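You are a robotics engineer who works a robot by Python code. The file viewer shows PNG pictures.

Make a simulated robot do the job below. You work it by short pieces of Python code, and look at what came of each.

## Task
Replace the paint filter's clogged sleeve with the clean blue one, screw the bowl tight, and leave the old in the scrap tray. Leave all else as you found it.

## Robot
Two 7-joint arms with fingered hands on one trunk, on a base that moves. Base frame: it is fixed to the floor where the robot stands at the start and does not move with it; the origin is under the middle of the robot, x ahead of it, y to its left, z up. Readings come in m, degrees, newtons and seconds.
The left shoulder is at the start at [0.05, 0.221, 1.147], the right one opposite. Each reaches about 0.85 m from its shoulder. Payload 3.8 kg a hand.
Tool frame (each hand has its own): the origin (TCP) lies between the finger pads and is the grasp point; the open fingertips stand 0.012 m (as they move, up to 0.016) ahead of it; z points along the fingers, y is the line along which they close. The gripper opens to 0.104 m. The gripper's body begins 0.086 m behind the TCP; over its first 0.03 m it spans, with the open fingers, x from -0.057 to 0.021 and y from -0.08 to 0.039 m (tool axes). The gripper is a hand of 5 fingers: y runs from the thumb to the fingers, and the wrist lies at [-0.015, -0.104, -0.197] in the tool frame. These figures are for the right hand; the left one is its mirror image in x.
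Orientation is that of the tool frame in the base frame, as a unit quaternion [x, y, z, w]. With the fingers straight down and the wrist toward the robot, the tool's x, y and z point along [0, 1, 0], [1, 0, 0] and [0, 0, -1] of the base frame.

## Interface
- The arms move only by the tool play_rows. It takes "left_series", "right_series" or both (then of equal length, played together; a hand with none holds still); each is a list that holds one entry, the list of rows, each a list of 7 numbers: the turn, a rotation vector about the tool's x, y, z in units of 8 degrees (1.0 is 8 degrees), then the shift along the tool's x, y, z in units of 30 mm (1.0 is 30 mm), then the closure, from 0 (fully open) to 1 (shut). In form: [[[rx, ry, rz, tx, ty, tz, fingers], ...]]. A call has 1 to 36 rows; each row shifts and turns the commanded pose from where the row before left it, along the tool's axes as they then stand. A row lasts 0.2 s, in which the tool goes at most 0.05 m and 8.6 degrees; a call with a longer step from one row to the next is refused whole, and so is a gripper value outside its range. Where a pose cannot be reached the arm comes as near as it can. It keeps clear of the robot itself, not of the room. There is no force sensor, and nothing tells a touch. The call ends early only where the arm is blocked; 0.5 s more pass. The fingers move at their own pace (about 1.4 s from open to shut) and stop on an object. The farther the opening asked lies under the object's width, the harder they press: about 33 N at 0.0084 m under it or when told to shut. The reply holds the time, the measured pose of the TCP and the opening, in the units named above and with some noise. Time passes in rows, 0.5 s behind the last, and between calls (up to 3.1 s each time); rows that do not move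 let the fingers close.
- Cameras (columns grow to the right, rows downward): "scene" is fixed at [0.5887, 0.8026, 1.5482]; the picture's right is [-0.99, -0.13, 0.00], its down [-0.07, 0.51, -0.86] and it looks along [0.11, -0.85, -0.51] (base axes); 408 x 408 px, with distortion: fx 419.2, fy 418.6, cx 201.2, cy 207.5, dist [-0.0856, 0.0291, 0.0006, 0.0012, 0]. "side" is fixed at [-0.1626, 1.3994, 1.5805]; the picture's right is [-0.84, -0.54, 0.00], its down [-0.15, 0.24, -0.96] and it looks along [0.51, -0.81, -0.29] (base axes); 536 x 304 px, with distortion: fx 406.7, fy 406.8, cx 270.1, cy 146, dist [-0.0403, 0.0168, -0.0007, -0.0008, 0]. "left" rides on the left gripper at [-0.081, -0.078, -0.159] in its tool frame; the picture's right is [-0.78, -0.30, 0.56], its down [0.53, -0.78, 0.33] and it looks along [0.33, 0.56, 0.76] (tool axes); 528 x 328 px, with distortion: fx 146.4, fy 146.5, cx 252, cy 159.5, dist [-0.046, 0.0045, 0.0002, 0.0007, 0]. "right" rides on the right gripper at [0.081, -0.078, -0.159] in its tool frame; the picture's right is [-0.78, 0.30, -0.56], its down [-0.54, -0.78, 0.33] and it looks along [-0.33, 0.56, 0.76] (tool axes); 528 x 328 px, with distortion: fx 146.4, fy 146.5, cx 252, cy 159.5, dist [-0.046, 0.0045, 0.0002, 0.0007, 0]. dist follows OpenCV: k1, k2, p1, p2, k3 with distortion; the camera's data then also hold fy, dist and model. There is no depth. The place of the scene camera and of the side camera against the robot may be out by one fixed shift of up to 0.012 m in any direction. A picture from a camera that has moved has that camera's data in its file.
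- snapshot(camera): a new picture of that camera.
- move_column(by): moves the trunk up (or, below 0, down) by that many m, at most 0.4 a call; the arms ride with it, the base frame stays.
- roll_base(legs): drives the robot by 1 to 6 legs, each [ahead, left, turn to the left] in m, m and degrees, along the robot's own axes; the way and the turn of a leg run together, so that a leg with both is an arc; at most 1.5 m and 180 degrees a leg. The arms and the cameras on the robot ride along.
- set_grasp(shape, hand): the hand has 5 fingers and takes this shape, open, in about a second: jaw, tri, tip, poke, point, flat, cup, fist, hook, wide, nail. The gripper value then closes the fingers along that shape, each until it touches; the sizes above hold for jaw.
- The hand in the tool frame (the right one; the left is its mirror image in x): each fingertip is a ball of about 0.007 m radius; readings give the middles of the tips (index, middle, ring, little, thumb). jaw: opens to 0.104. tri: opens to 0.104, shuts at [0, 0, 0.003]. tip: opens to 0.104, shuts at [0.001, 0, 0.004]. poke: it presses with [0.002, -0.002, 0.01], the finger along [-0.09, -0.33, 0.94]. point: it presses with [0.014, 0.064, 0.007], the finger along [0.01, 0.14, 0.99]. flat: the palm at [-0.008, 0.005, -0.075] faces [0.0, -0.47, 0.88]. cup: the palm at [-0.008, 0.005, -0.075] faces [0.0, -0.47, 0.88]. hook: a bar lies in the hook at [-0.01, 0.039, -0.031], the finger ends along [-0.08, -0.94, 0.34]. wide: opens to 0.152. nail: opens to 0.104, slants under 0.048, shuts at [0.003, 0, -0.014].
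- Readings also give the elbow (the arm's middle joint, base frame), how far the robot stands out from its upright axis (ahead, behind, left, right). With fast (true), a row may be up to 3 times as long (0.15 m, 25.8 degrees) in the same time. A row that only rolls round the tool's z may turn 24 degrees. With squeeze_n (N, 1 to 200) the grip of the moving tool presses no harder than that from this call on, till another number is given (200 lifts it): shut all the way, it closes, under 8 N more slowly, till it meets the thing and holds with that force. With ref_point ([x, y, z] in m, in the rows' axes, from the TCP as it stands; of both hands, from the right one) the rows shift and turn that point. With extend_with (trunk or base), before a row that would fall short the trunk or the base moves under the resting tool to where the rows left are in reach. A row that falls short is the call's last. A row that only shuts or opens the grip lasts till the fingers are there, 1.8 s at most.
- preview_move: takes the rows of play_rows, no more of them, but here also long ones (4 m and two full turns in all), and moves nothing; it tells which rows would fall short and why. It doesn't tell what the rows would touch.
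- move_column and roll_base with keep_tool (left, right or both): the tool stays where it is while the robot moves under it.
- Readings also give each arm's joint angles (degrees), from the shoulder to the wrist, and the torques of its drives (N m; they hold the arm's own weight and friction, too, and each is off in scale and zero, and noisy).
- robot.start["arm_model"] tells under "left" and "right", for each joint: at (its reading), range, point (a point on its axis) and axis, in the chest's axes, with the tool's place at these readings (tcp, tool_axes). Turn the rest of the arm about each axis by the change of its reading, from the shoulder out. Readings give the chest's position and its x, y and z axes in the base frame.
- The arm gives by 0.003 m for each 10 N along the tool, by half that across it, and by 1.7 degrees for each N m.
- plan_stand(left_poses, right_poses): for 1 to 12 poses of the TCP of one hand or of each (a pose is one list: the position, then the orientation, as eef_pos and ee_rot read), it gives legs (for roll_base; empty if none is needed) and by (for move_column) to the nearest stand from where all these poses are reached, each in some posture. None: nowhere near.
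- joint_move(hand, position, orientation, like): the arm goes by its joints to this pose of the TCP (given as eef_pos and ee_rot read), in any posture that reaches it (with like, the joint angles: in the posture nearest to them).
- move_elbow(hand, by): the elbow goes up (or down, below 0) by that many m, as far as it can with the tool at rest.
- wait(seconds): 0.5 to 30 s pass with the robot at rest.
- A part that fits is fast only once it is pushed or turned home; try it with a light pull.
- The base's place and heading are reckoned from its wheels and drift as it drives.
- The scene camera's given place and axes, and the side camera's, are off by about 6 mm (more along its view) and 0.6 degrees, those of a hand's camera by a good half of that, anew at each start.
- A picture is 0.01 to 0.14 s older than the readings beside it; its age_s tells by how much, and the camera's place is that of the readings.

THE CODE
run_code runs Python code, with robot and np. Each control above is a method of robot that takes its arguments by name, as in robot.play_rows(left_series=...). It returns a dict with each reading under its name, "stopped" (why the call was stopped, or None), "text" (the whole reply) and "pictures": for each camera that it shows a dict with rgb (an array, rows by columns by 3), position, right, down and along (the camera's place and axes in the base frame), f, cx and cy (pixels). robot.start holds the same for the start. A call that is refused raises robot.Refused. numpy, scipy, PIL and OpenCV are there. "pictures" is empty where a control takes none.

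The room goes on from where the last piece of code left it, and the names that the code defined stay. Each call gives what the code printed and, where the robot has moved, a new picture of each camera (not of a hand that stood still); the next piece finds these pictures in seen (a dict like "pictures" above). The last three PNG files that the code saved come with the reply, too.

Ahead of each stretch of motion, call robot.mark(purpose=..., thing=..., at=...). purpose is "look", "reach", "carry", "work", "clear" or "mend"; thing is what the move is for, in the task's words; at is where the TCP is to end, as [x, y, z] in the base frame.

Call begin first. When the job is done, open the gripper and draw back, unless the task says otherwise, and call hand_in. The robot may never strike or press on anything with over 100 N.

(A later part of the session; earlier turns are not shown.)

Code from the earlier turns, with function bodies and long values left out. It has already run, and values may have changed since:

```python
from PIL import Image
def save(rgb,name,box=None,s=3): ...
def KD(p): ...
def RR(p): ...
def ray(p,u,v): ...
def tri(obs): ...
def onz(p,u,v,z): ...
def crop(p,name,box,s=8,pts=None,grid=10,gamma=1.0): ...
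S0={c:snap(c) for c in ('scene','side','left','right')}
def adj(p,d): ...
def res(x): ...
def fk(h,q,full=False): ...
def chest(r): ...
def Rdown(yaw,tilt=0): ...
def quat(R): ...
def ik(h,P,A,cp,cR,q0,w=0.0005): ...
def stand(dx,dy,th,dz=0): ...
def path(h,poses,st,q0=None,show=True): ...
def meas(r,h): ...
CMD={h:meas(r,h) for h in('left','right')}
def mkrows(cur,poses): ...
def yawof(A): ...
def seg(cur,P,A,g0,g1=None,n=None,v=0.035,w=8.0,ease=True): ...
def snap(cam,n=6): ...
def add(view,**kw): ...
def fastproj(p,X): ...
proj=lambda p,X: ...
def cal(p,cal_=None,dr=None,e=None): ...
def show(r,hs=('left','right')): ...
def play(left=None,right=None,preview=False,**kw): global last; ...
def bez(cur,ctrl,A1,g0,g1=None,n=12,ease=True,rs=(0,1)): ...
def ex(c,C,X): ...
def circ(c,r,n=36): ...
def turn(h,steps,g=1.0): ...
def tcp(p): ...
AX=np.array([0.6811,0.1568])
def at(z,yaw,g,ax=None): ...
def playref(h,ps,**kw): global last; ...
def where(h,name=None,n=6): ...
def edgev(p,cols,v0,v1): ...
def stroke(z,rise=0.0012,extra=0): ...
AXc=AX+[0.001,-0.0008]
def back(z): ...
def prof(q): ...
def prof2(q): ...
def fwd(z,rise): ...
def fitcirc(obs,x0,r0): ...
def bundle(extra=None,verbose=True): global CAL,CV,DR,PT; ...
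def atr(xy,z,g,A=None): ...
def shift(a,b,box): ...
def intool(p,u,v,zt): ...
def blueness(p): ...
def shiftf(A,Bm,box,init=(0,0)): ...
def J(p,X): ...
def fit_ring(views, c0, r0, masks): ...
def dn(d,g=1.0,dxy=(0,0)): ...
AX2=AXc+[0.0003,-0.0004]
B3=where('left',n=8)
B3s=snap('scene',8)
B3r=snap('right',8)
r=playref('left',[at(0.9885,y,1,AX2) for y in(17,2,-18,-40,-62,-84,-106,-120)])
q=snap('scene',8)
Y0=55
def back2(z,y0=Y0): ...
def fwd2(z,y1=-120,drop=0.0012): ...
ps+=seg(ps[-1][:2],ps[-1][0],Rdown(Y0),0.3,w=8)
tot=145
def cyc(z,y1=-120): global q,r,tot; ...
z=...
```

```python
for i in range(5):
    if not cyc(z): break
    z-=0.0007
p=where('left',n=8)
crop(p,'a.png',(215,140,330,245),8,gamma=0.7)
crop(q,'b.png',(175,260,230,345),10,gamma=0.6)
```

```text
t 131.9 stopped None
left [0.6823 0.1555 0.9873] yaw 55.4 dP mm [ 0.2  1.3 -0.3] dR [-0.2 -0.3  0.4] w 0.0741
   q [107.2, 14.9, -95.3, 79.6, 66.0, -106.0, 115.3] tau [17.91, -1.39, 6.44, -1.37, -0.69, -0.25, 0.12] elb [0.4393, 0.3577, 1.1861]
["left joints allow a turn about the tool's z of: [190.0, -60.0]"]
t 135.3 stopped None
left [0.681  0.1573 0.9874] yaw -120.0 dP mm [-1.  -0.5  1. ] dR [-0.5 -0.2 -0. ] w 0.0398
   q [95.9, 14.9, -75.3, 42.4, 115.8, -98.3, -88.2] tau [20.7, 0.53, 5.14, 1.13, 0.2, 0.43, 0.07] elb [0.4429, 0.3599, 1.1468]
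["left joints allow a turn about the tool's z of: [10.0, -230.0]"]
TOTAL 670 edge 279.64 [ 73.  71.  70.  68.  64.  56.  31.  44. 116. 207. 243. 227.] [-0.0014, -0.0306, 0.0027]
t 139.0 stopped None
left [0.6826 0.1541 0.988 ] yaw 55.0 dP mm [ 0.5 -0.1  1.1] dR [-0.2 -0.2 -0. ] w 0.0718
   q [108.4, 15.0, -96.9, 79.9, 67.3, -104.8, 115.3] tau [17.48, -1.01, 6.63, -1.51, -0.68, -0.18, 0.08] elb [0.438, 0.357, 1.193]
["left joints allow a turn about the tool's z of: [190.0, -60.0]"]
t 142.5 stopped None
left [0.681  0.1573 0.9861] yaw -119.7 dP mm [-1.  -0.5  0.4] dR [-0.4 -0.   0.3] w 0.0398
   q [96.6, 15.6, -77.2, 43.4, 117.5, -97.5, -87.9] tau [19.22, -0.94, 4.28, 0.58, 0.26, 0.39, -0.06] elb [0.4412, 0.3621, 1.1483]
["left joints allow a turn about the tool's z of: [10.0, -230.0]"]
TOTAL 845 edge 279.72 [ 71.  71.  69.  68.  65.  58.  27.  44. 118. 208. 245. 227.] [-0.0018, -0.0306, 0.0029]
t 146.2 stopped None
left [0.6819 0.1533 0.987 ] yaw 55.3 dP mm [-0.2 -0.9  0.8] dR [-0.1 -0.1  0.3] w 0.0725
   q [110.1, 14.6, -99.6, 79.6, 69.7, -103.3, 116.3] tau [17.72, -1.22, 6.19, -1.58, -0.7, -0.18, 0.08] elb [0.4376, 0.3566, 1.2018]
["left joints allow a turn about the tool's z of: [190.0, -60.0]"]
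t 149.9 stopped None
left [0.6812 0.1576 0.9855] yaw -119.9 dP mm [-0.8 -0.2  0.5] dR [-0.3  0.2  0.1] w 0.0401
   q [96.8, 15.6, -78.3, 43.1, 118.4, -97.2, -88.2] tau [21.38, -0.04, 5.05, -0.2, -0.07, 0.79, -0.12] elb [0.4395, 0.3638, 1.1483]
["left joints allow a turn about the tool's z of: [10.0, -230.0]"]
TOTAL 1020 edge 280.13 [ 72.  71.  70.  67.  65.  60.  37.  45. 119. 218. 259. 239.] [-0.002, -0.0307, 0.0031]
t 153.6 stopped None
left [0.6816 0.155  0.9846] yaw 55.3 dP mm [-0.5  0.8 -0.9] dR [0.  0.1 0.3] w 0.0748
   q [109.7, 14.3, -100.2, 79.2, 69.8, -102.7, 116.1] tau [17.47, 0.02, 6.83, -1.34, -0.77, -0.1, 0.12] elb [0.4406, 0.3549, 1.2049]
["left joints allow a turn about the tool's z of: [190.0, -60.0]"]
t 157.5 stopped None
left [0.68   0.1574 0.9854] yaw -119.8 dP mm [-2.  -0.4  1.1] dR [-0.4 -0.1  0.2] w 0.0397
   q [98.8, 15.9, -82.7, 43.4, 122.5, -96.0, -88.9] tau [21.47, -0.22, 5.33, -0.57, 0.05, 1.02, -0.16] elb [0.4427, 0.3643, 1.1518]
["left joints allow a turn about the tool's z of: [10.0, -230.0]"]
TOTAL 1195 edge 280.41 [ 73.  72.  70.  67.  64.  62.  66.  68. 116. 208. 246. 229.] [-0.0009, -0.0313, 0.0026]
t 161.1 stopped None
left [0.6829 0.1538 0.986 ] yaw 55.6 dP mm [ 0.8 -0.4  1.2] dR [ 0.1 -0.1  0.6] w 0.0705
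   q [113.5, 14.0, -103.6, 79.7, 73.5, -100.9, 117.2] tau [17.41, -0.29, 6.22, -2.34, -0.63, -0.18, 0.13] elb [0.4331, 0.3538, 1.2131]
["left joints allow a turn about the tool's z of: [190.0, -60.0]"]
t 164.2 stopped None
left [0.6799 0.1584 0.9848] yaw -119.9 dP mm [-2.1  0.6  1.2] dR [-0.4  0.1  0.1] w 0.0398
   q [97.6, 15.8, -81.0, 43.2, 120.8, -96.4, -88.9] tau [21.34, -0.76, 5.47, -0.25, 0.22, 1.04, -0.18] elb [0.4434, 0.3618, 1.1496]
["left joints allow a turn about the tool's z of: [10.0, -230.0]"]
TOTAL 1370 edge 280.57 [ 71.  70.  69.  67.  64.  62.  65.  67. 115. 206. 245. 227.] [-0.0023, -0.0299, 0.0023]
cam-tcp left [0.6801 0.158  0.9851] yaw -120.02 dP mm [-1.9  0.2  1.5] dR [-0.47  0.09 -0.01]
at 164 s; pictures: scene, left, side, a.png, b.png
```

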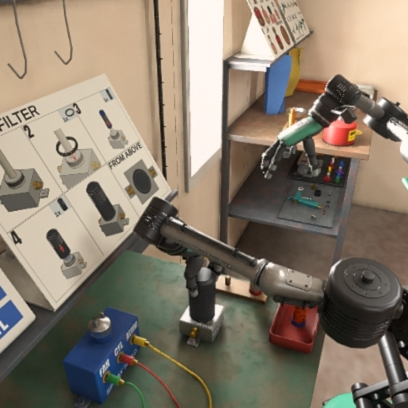

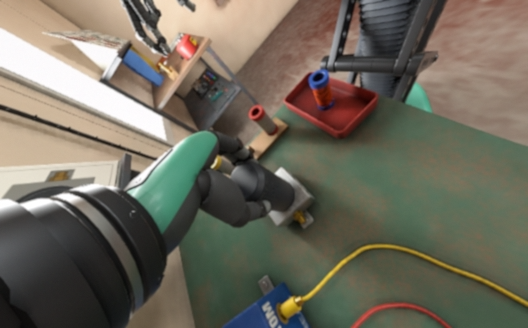

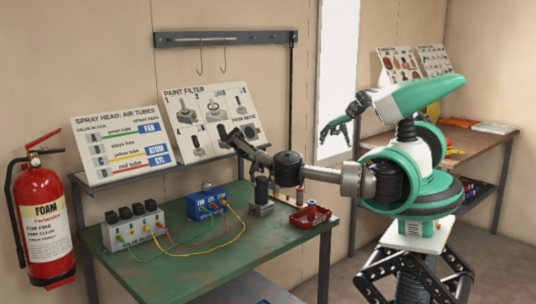

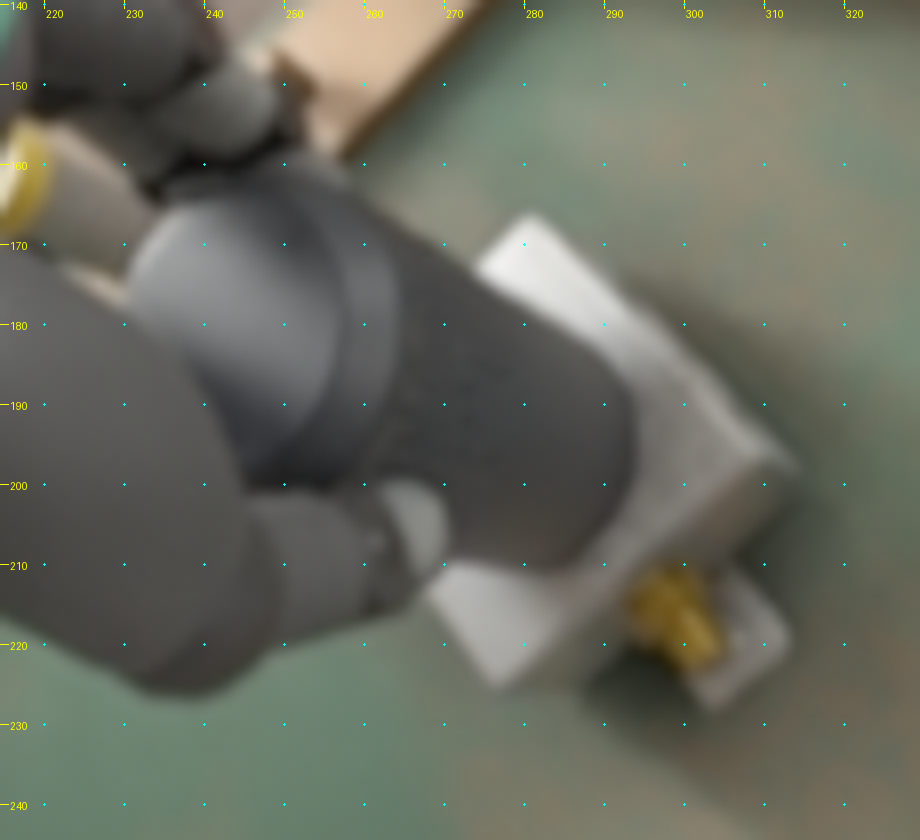

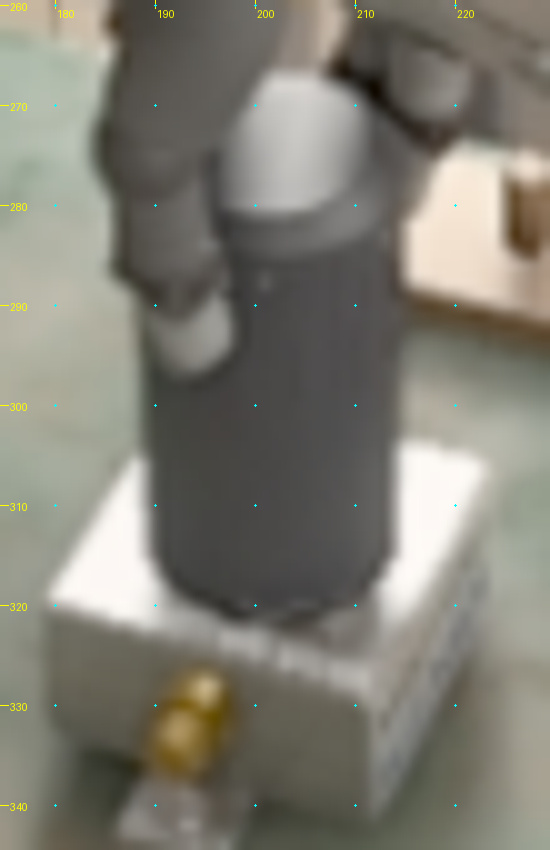

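```python
r=playref('left',back2(z))
r=playref('left',[(*CMD['left'],1.0),at(z-0.0006,47,1,AXc)]+[at(z-0.0006,y,1,AXc) for y in(32,17,5)]);yw=5;print(r['left_fingertips'])
def state(r):
    return yawof(meas(r,'left')[1])-yawof(CMD['left'][1]),r['left_joint torques'][6]
while yw>-110:
    lag,t7=state(r);print('== yaw',yw,'lag',round(lag,2),'t7',t7,'thumb',r['left_fingertips'][4])
    if lag>0.9 or t7<-0.45 or r['stopped']: break
    r=playref('left',[at(z-0.0006,yw-10,1,AXc),at(z-0.0006,yw-20,1,AXc)]);yw-=20
print(r['left_fingertips'])
q=snap('scene',8);print(prof(q),prof2(q))
T1=where('left',n=8);T1r=snap('right',8)
crop(T1,'a.png',(215,140,330,245),8,gamma=0.7)
crop(q,'b.png',(175,260,230,345),10,gamma=0.6)
crop(T1r,'c.png',(130,20,195,110),10,gamma=0.6)
```

```text
t 167.5 stopped None
left [0.6824 0.1528 0.9861] yaw 55.3 dP mm [ 0.3 -1.4  2. ] dR [-0.1 -0.2  0.3] w 0.0738
   q [113.6, 13.6, -105.4, 79.4, 74.4, -99.2, 117.5] tau [17.85, -0.34, 6.14, -2.53, -0.71, -0.22, 0.06] elb [0.4349, 0.3518, 1.2219]
["left joints allow a turn about the tool's z of: [190.0, -60.0]"]
t 170.0 stopped None
left [0.6818 0.154  0.9839] yaw 4.9 dP mm [ 1.1 -0.9  0.4] dR [ 0.2  0.2 -0.1] w 0.0395
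   q [115.9, 31.3, -105.7, 98.3, 68.0, -71.1, 77.6] tau [18.12, -0.2, 8.36, -2.89, -1.2, 0.09, 0.13] elb [0.4055, 0.4393, 1.2207]
["left joints allow a turn about the tool's z of: [140.0, -110.0]"]
[[-0.0106, 0.0289, 0.004], [0.009, 0.0307, 0.0046], [0.0254, -0.0064, -0.0631], [0.0363, -0.0069, -0.0692], [-0.0018, -0.0318, 0.0032]]
== yaw 5 lag -0.06 t7 0.13 thumb [-0.0018, -0.0318, 0.0032]
t 170.8 stopped None
left [0.6812 0.1545 0.983 ] yaw -14.5 dP mm [ 0.8 -0.9 -0.5] dR [ 0.3 -0.4  0.5] w 0.0393
   q [113.7, 37.0, -103.4, 99.5, 71.4, -60.2, 55.4] tau [17.35, -0.16, 8.67, -1.86, -0.99, 0.52, -0.09] elb [0.3973, 0.4671, 1.2091]
["left joints allow a turn about the tool's z of: [120.0, -130.0]"]
== yaw -15 lag 0.46 t7 -0.09 thumb [-0.0033, -0.0314, 0.003]
t 171.6 stopped None
left [0.6818 0.1569 0.9835] yaw -33.9 dP mm [1.5 0.9 0. ] dR [ 0.1 -0.4  1.1] w 0.039
   q [112.0, 40.2, -101.4, 96.6, 83.9, -52.3, 27.0] tau [17.3, -0.49, 8.51, -1.45, -0.53, 0.73, -0.19] elb [0.3908, 0.4774, 1.1956]
["left joints allow a turn about the tool's z of: [100.0, -150.0]"]
== yaw -35 lag 1.05 t7 -0.19 thumb [-0.0072, -0.0312, 0.0029]
[[-0.0089, 0.0294, 0.0039], [0.009, 0.0295, 0.0044], [0.0239, -0.0038, -0.065], [0.0371, -0.0065, -0.0715], [-0.0072, -0.0312, 0.0029]]
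[ 71.  70.  68.  66.  62.  59.  58.  65. 115. 207. 246. 227.] [375. 376. 366. 224. 109. 100. 106.  94.  73.  73.  71.  70.]
cam-tcp left [0.6811 0.1546 0.9824] yaw -34.01 dP mm [ 0.8 -1.5 -1.1] dR [ 0.01 -0.37  0.99]
at 172 s; pictures: scene, left, side, a.png, b.png, c.png
```

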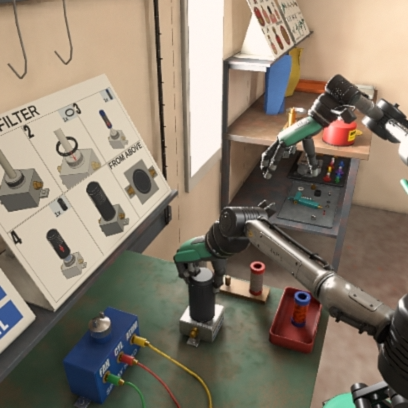

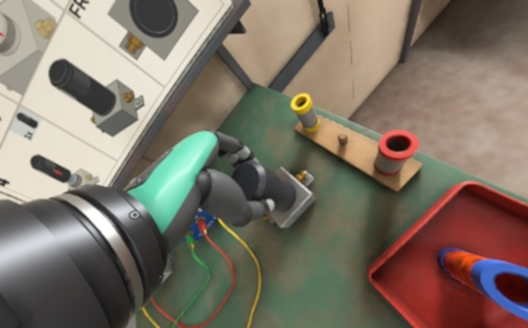

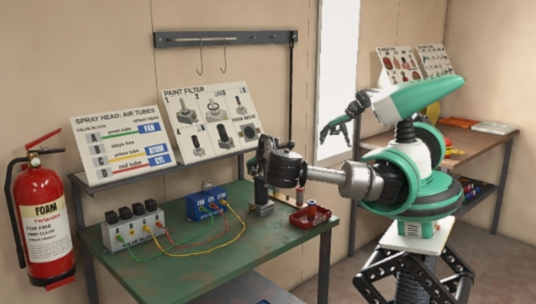

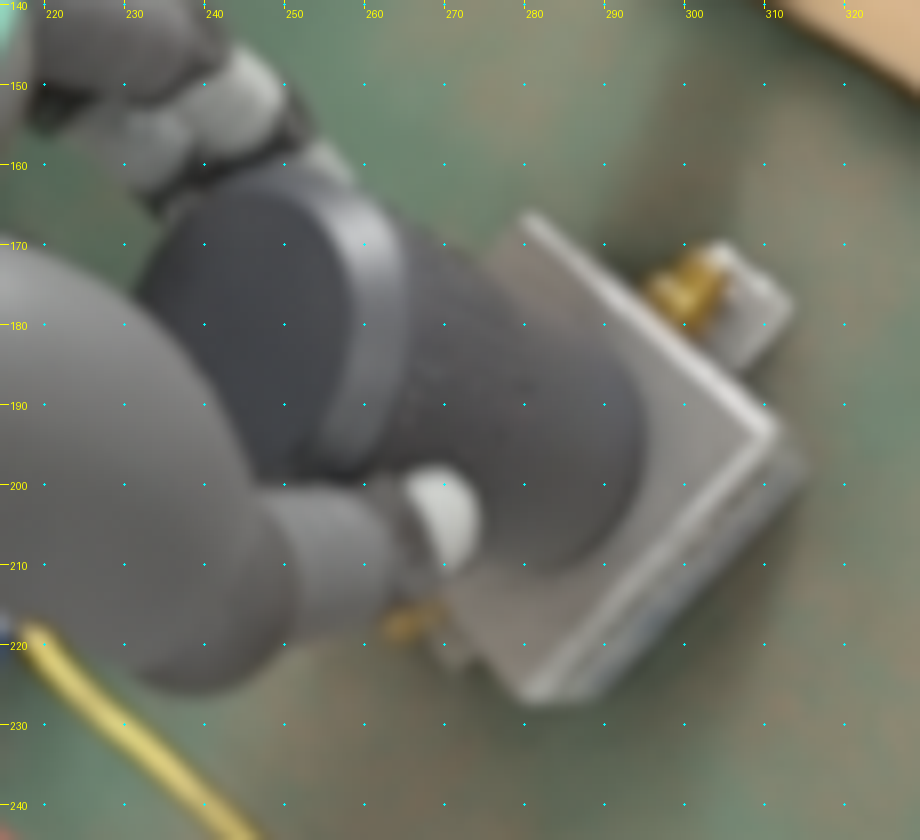

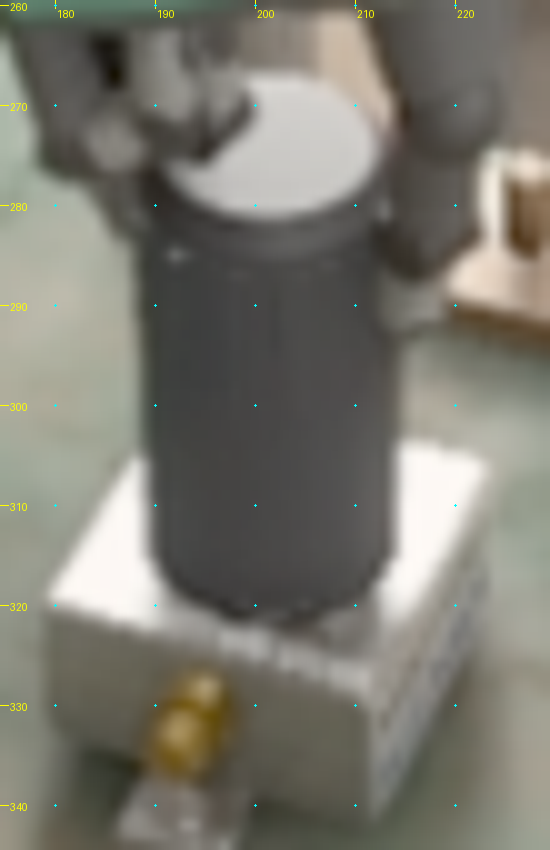

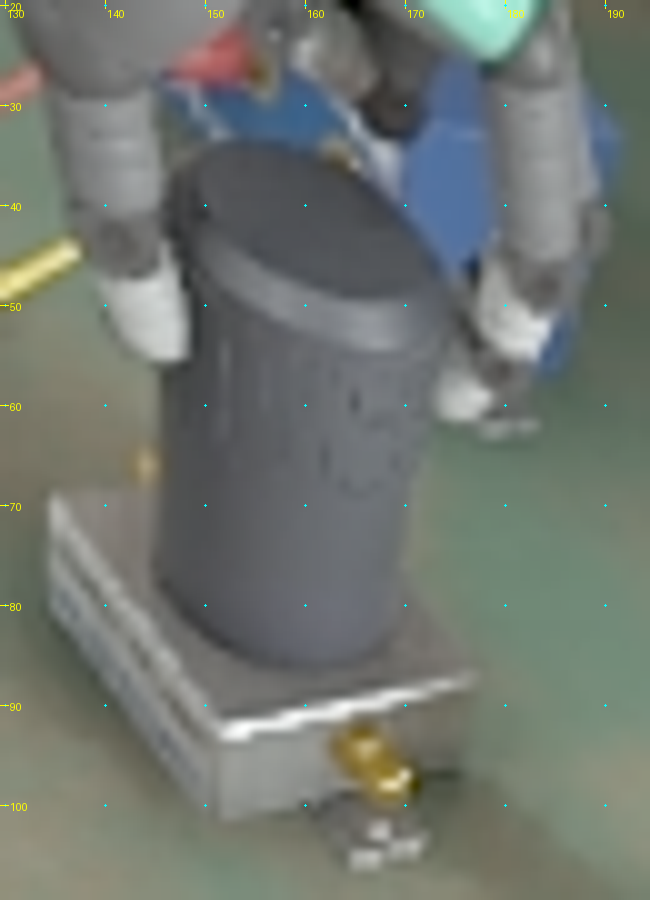

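```python
T1s=q;print('edge',edgev(q,(201,205),277,283))
r=playref('left',[at(z-0.0006,yw-6,1,AXc),at(z-0.0006,yw-12,1,AXc)]);yw-=12
print(state(r),r['left_fingertips'])
T2s=snap('scene',8);T2=where('left',n=8);T2r=snap('right',8);print('edge',edgev(T2s,(201,205),277,283))
def pair(a,b,box,name,s=12,lo=20,hi=110):
    ims=[np.clip((x['rgb'][box[1]:box[3],box[0]:box[2]].mean(2)-lo)/(hi-lo),0,1)*255 for x in (a if isinstance(a,list) else [a,b])]
    im=Image.fromarray(np.hstack(ims).astype(np.uint8));im.resize((im.width*s,im.height*s),Image.BICUBIC).save(name)
pair([S0['scene'],T1s,T2s],None,(184,262,218,325),'a.png',12,10,80)
pair(T1r,T2r,(140,30,182,92),'b.png',12,20,100)
crop(T2,'c.png',(215,140,330,245),8,gamma=0.7)
```

```text
edge 280.8752338530067
t 172.4 stopped None
left [0.6818 0.1546 0.9824] yaw -45.4 dP mm [ 1.5 -1.8 -1.1] dR [-0.3 -0.1  1.6] w 0.0385
   q [108.6, 40.6, -97.7, 92.7, 93.4, -51.7, 7.5] tau [18.29, -0.59, 9.01, -2.08, -0.79, 0.97, -0.52] elb [0.3902, 0.4808, 1.186]
["left joints allow a turn about the tool's z of: [90.0, -160.0]"]
(np.float64(1.5611041614203884), -0.52) [[-0.0089, 0.0294, 0.0039], [0.0105, 0.0283, 0.0039], [0.0239, -0.0038, -0.065], [0.0371, -0.0065, -0.0715], [-0.0077, -0.0313, 0.0027]]
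cam-tcp left [0.6807 0.1547 0.9834] yaw -45.54 dP mm [ 0.3 -1.7 -0.1] dR [-0.27 -0.    1.46]
edge 280.79243466299863
at 172 s; pictures: scene, left, side, a.png, b.png, c.png
```

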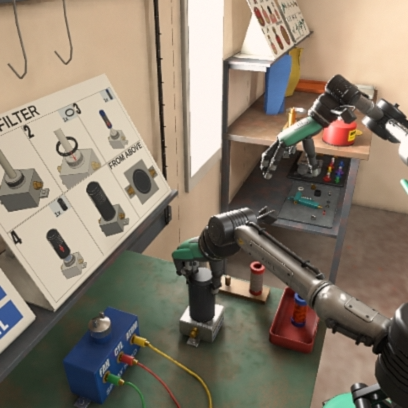

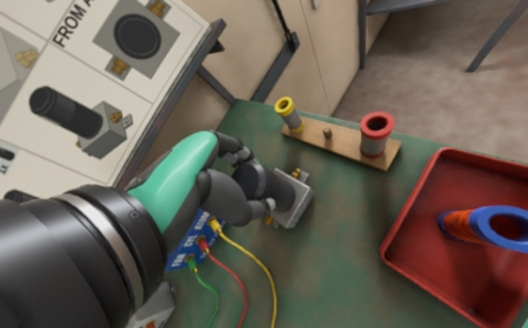

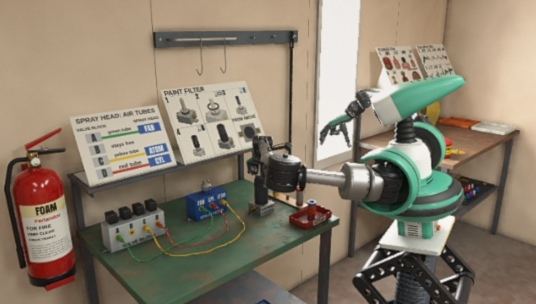

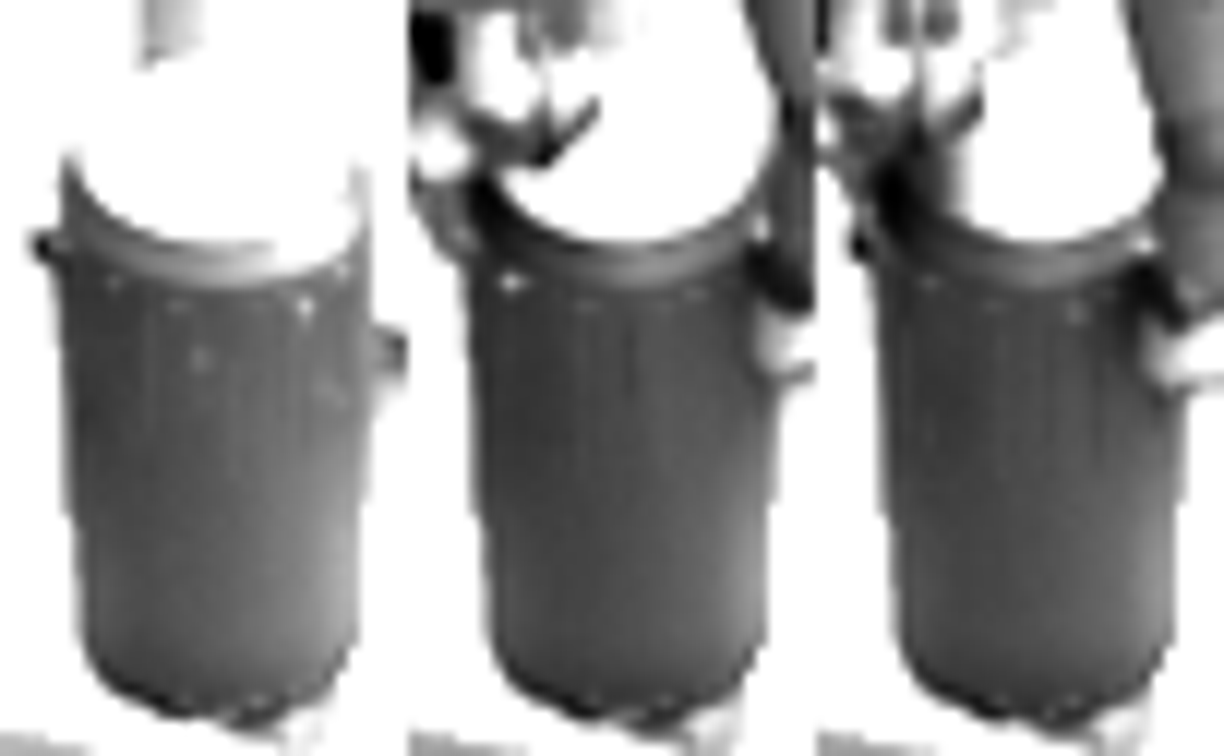

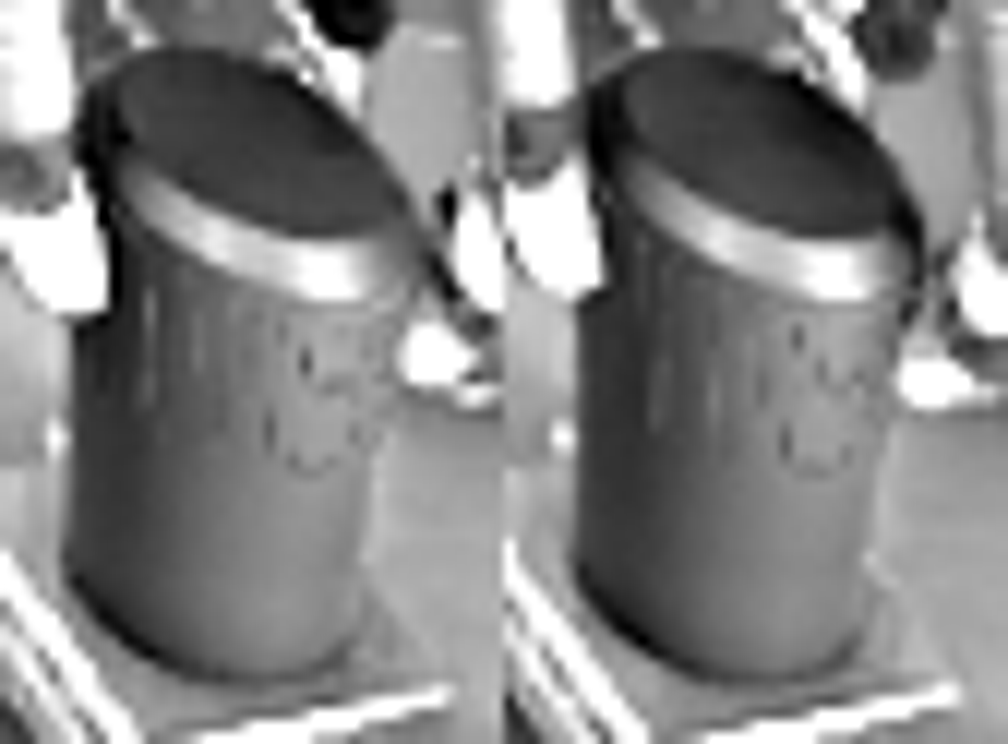

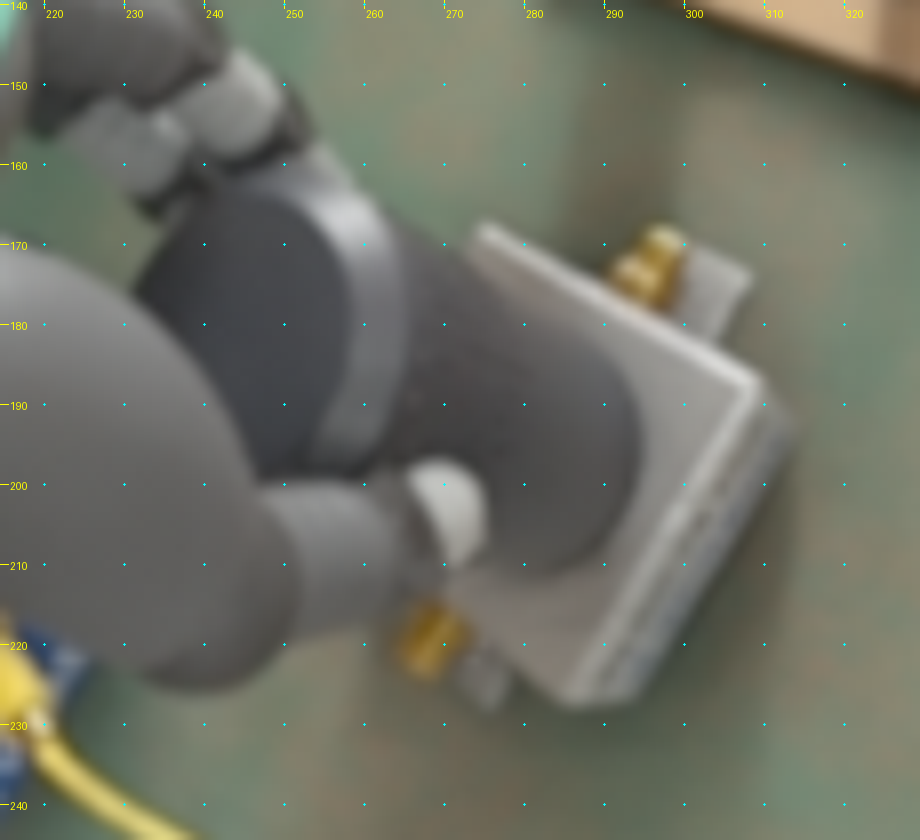

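```python
r=playref('left',[at(z-0.0006,yw-6,1,AXc),at(z-0.0006,yw-12,1,AXc)]);yw-=12
print(state(r),r['left_fingertips'])
T3s=snap('scene',8);T3=where('left',n=8);T3r=snap('right',8);print('edge',edgev(T3s,(201,205),277,283))
pair([T1s,T2s,T3s],None,(184,262,218,325),'a.png',12,10,80)
pair([T1r,T2r,T3r],None,(140,30,182,92),'b.png',10,20,100)
crop(T3,'c.png',(215,140,330,245),8,gamma=0.7)
```

```text
t 173.3 stopped None
left [0.6803 0.1544 0.9839] yaw -57.4 dP mm [-0.2 -2.4  0.4] dR [-0.5 -0.   1.6] w 0.0378
   q [104.8, 39.8, -94.1, 87.9, 102.5, -53.7, -11.7] tau [18.87, 1.67, 9.0, -2.9, -0.95, 0.72, -0.8] elb [0.3949, 0.4772, 1.1717]
["left joints allow a turn about the tool's z of: [70.0, -170.0]"]
(np.float64(1.631235460734807), -0.8) [[-0.0108, 0.0282, 0.0037], [0.012, 0.0294, 0.0039], [0.0239, -0.0038, -0.065], [0.0371, -0.0065, -0.0715], [-0.0109, -0.029, 0.0023]]
cam-tcp left [0.68   0.1529 0.9835] yaw -57.39 dP mm [-0.5 -3.9  0. ] dR [-0.46 -0.12  1.61]
edge 280.41231942215086
at 173 s; pictures: scene, left, side, a.png, b.png, c.png
```

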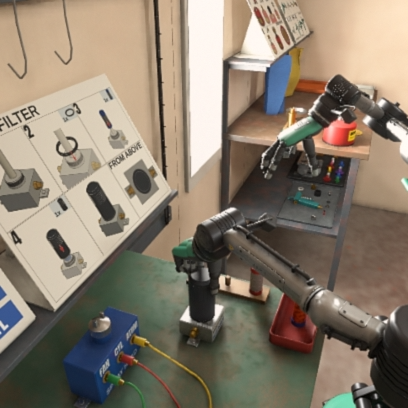

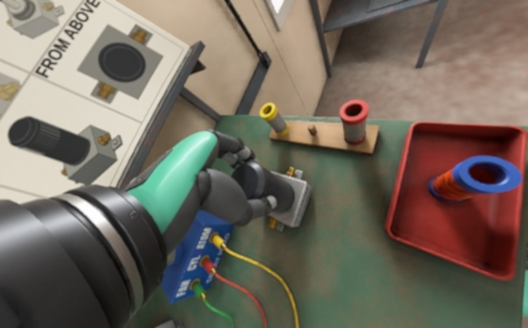

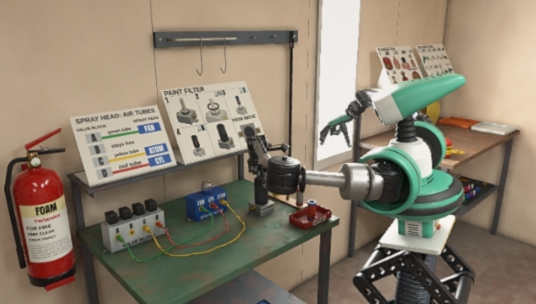

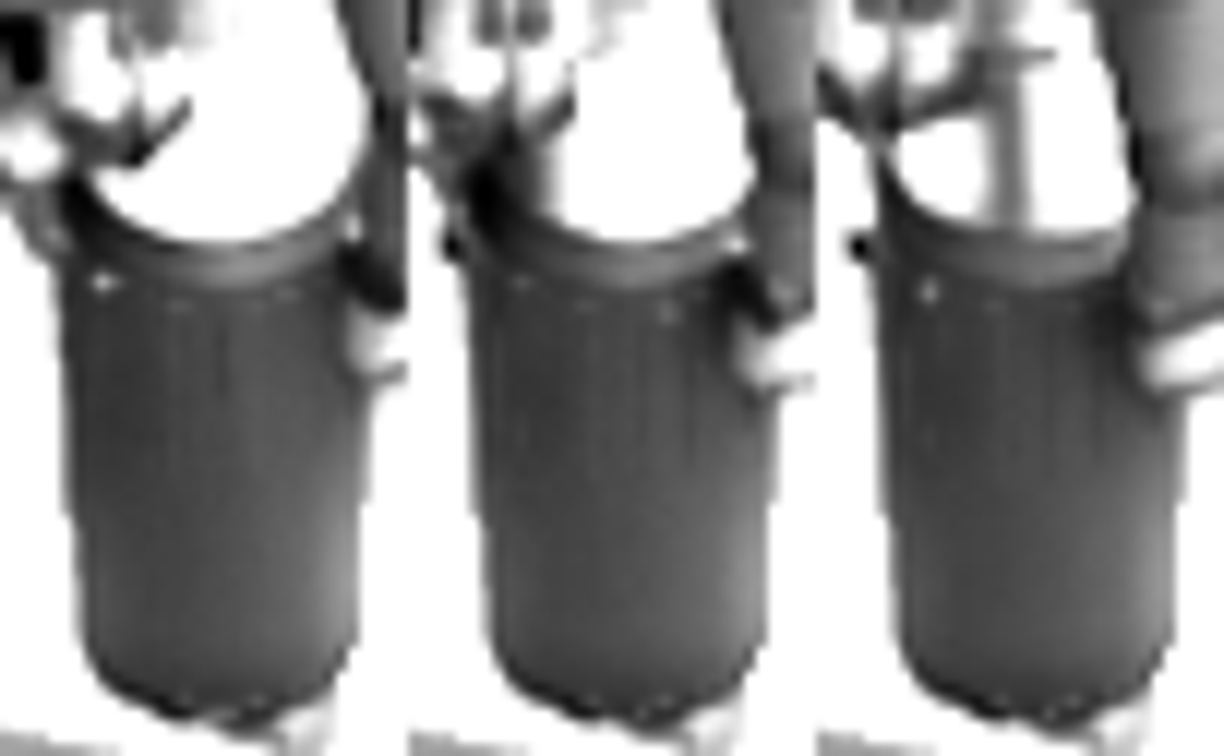

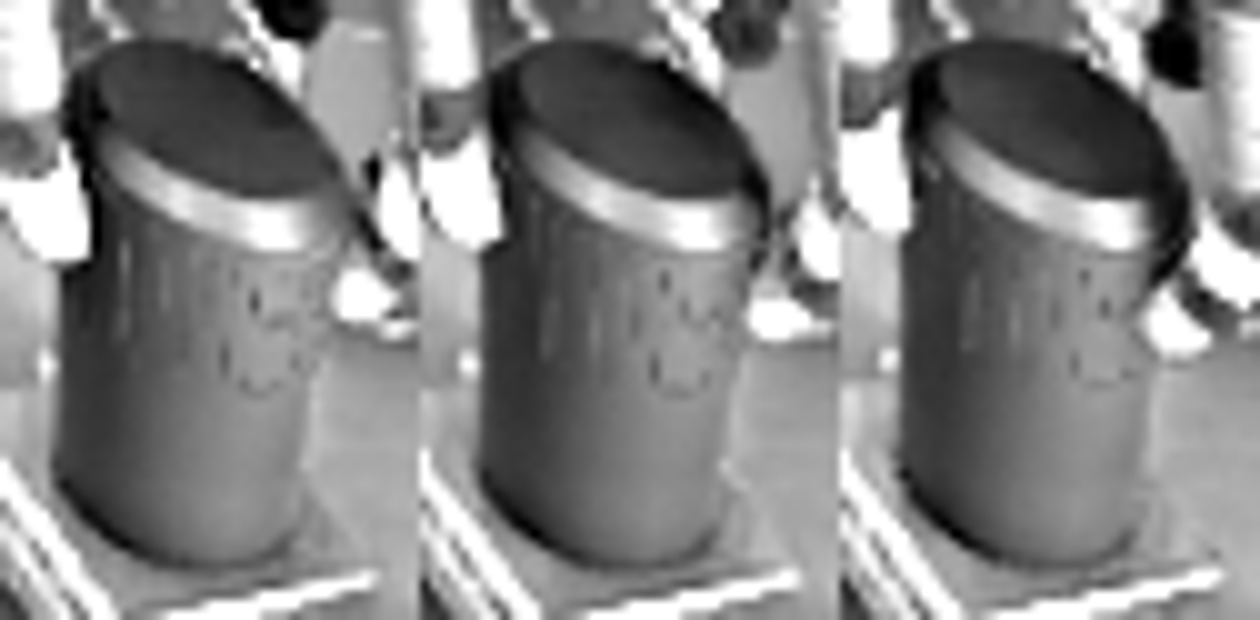

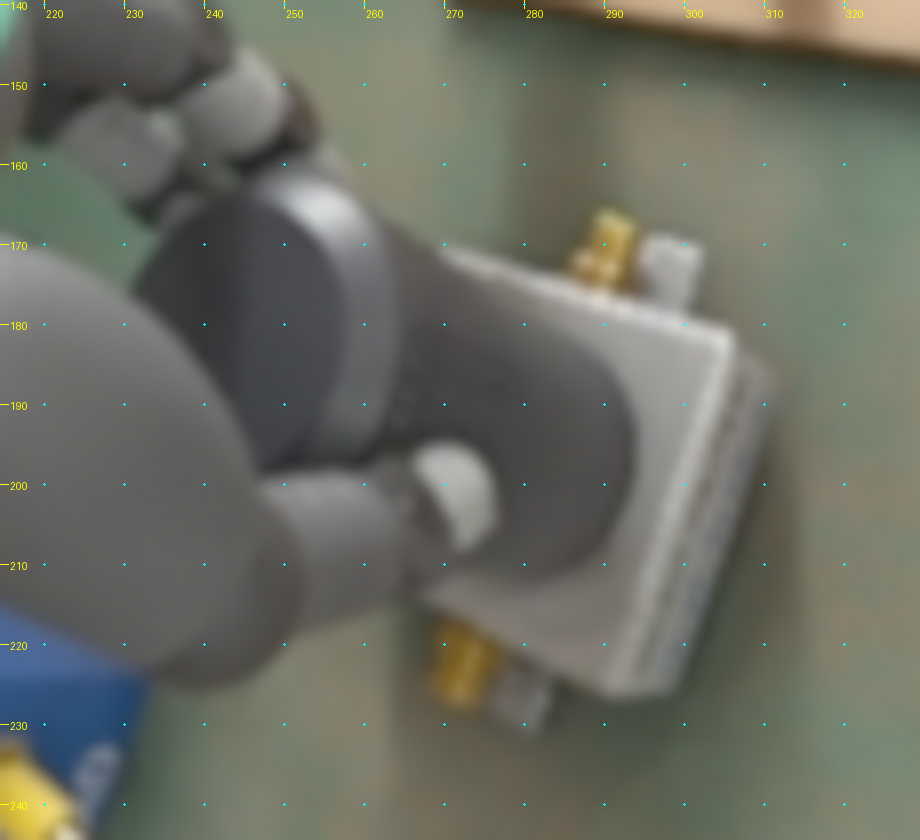

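```python
robot.mark(purpose='clear',thing="paint filter's bowl",at=[0.55,0.36,1.12])
ps=[(*CMD['left'],0.2),at(0.995,yw,0.15,AXc),at(1.02,yw,0.1,AXc)]
ps+=bez(ps[-1][:2],[(*ps[-1][0][:2],1.10),(0.55,0.36,1.12)],Rdown(-30),0.1,0.0,n=9)
pv=play(left=ps,preview=True)
if pv['text'].startswith('every'): r=play(left=ps)
Fs=snap('scene',10);Fl=snap('left',8);Fr=snap('right',8);Fd=snap('side',8)
print('edge now',edgev(Fs,(201,205),277,283),'start',edgev(S0['scene'],(201,205),277,283),prof(Fs),prof(S0['scene']))
crop(Fl,'a.png',(240,10,470,170),5,grid=0)
crop(Fr,'b.png',(25,10,240,200),5,grid=0)
crop(Fd,'c.png',(90,150,345,280),5,grid=0)
```

```text
every row is in reach
left fingertips at the last pose, as now bent (base frame): [[0.568, 0.337, 1.117], [0.58, 0.356, 1.117], [0.558, 0.383, 1.186], [0.562, 0.395, 1.192], [0.518, 0.365, 1.118]]
t 177.3 stopped None
left [0.5491 0.3591 1.1196] yaw -29.7 dP mm [-0.9 -0.9 -0.4] dR [0.1 0.2 0.3] w 0.0987
   q [122.7, 81.0, -85.9, 117.5, 101.1, -76.8, 9.8] tau [9.25, -3.81, 7.18, -2.04, -0.15, 0.99, 0.08] elb [0.2204, 0.5939, 1.1808]
["left joints allow a turn about the tool's z of: [130.0, -170.0]"]
edge now 280.85369704089874 start 280.9002976190476 [ 71.  70.  68.  65.  62.  59.  57.  61. 116. 216. 259. 241.] [ 72.  71.  69.  66.  64.  61.  59.  68. 137. 241. 280. 253.]
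at 177 s; pictures: scene, left, side, a.png, b.png, c.png
```

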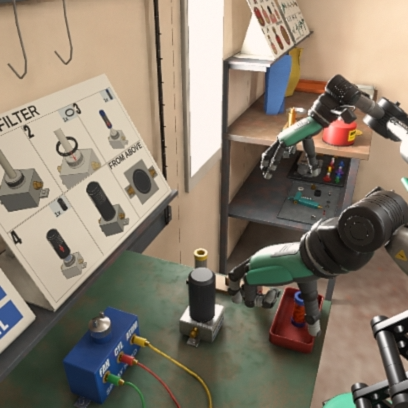

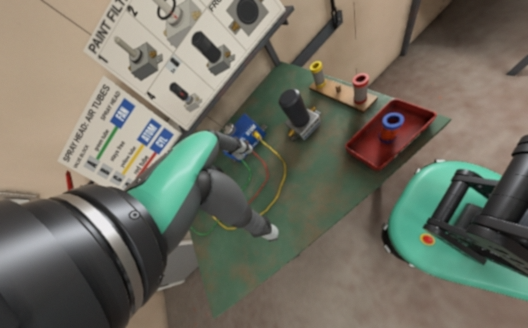

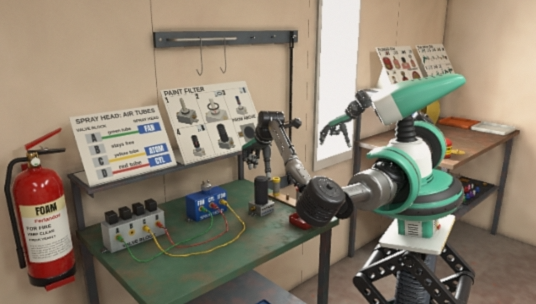

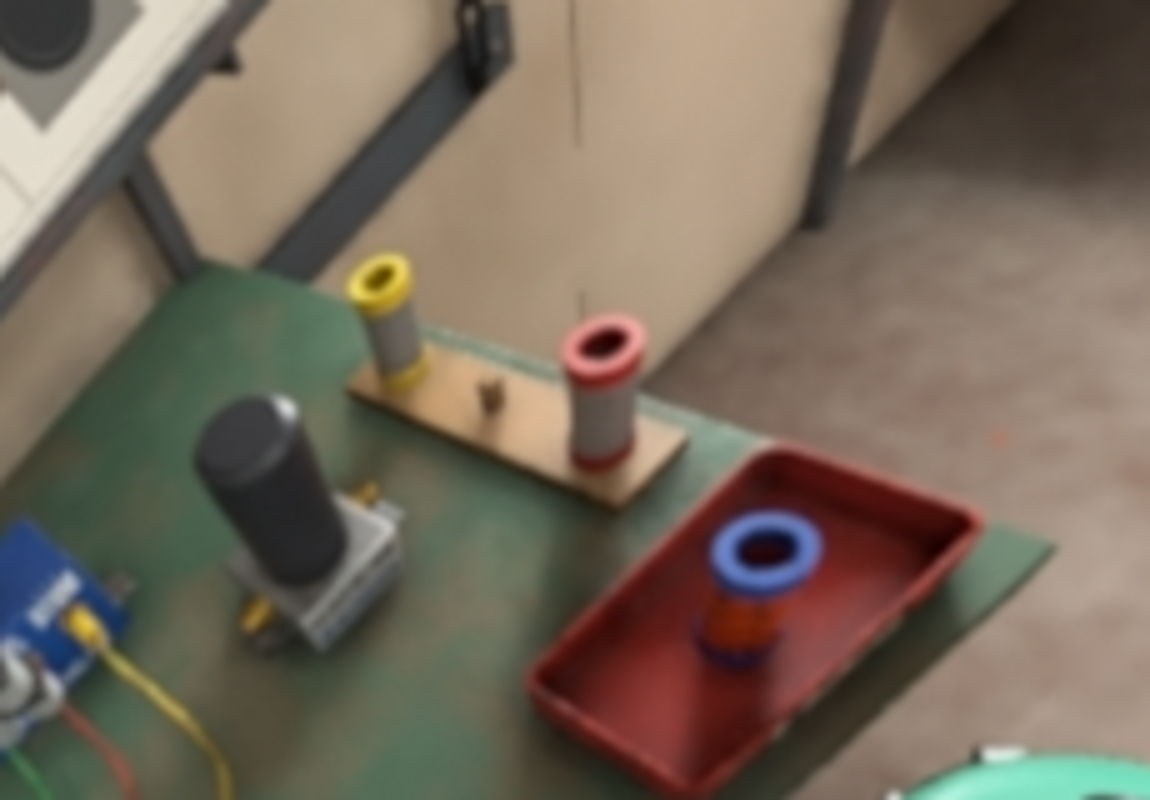

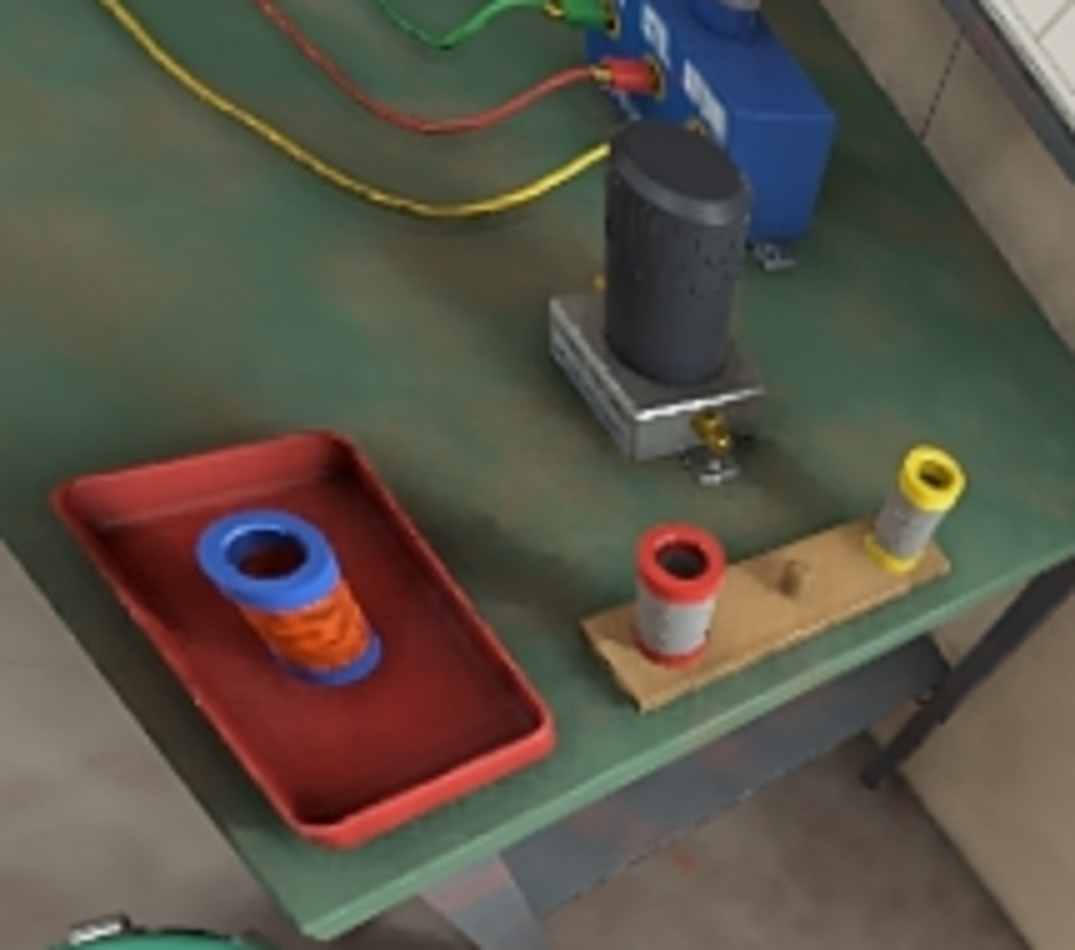

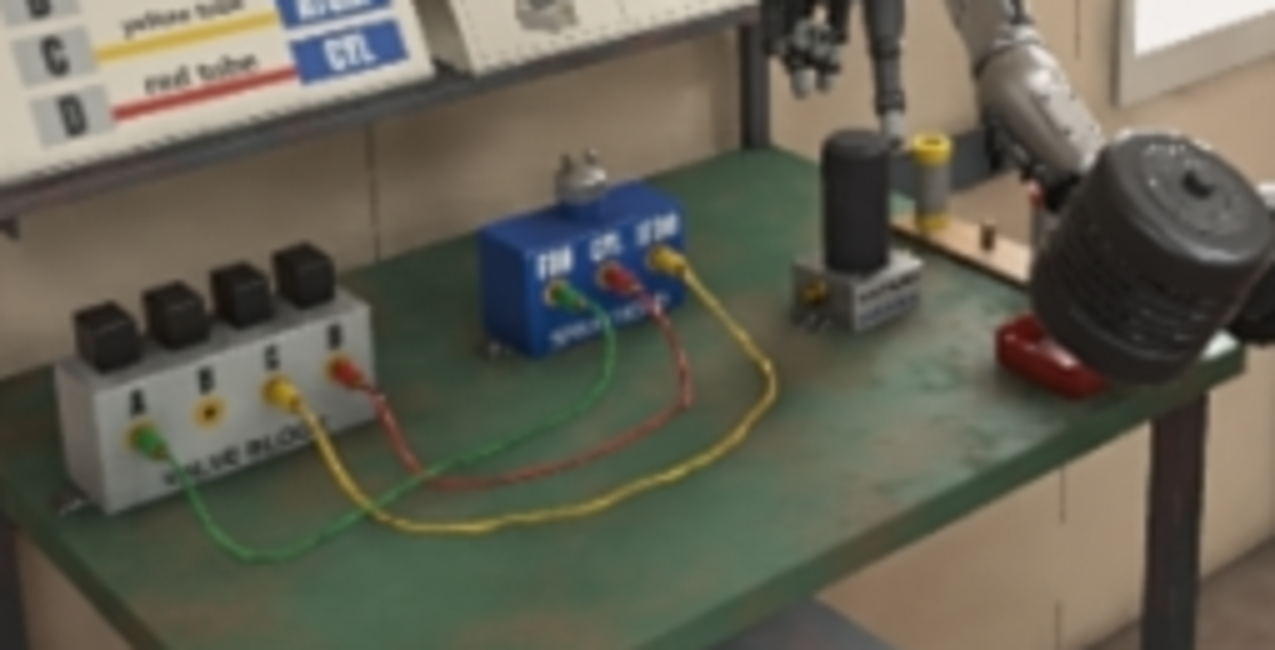

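Request:
hand_in()

```text
Handed in.
```

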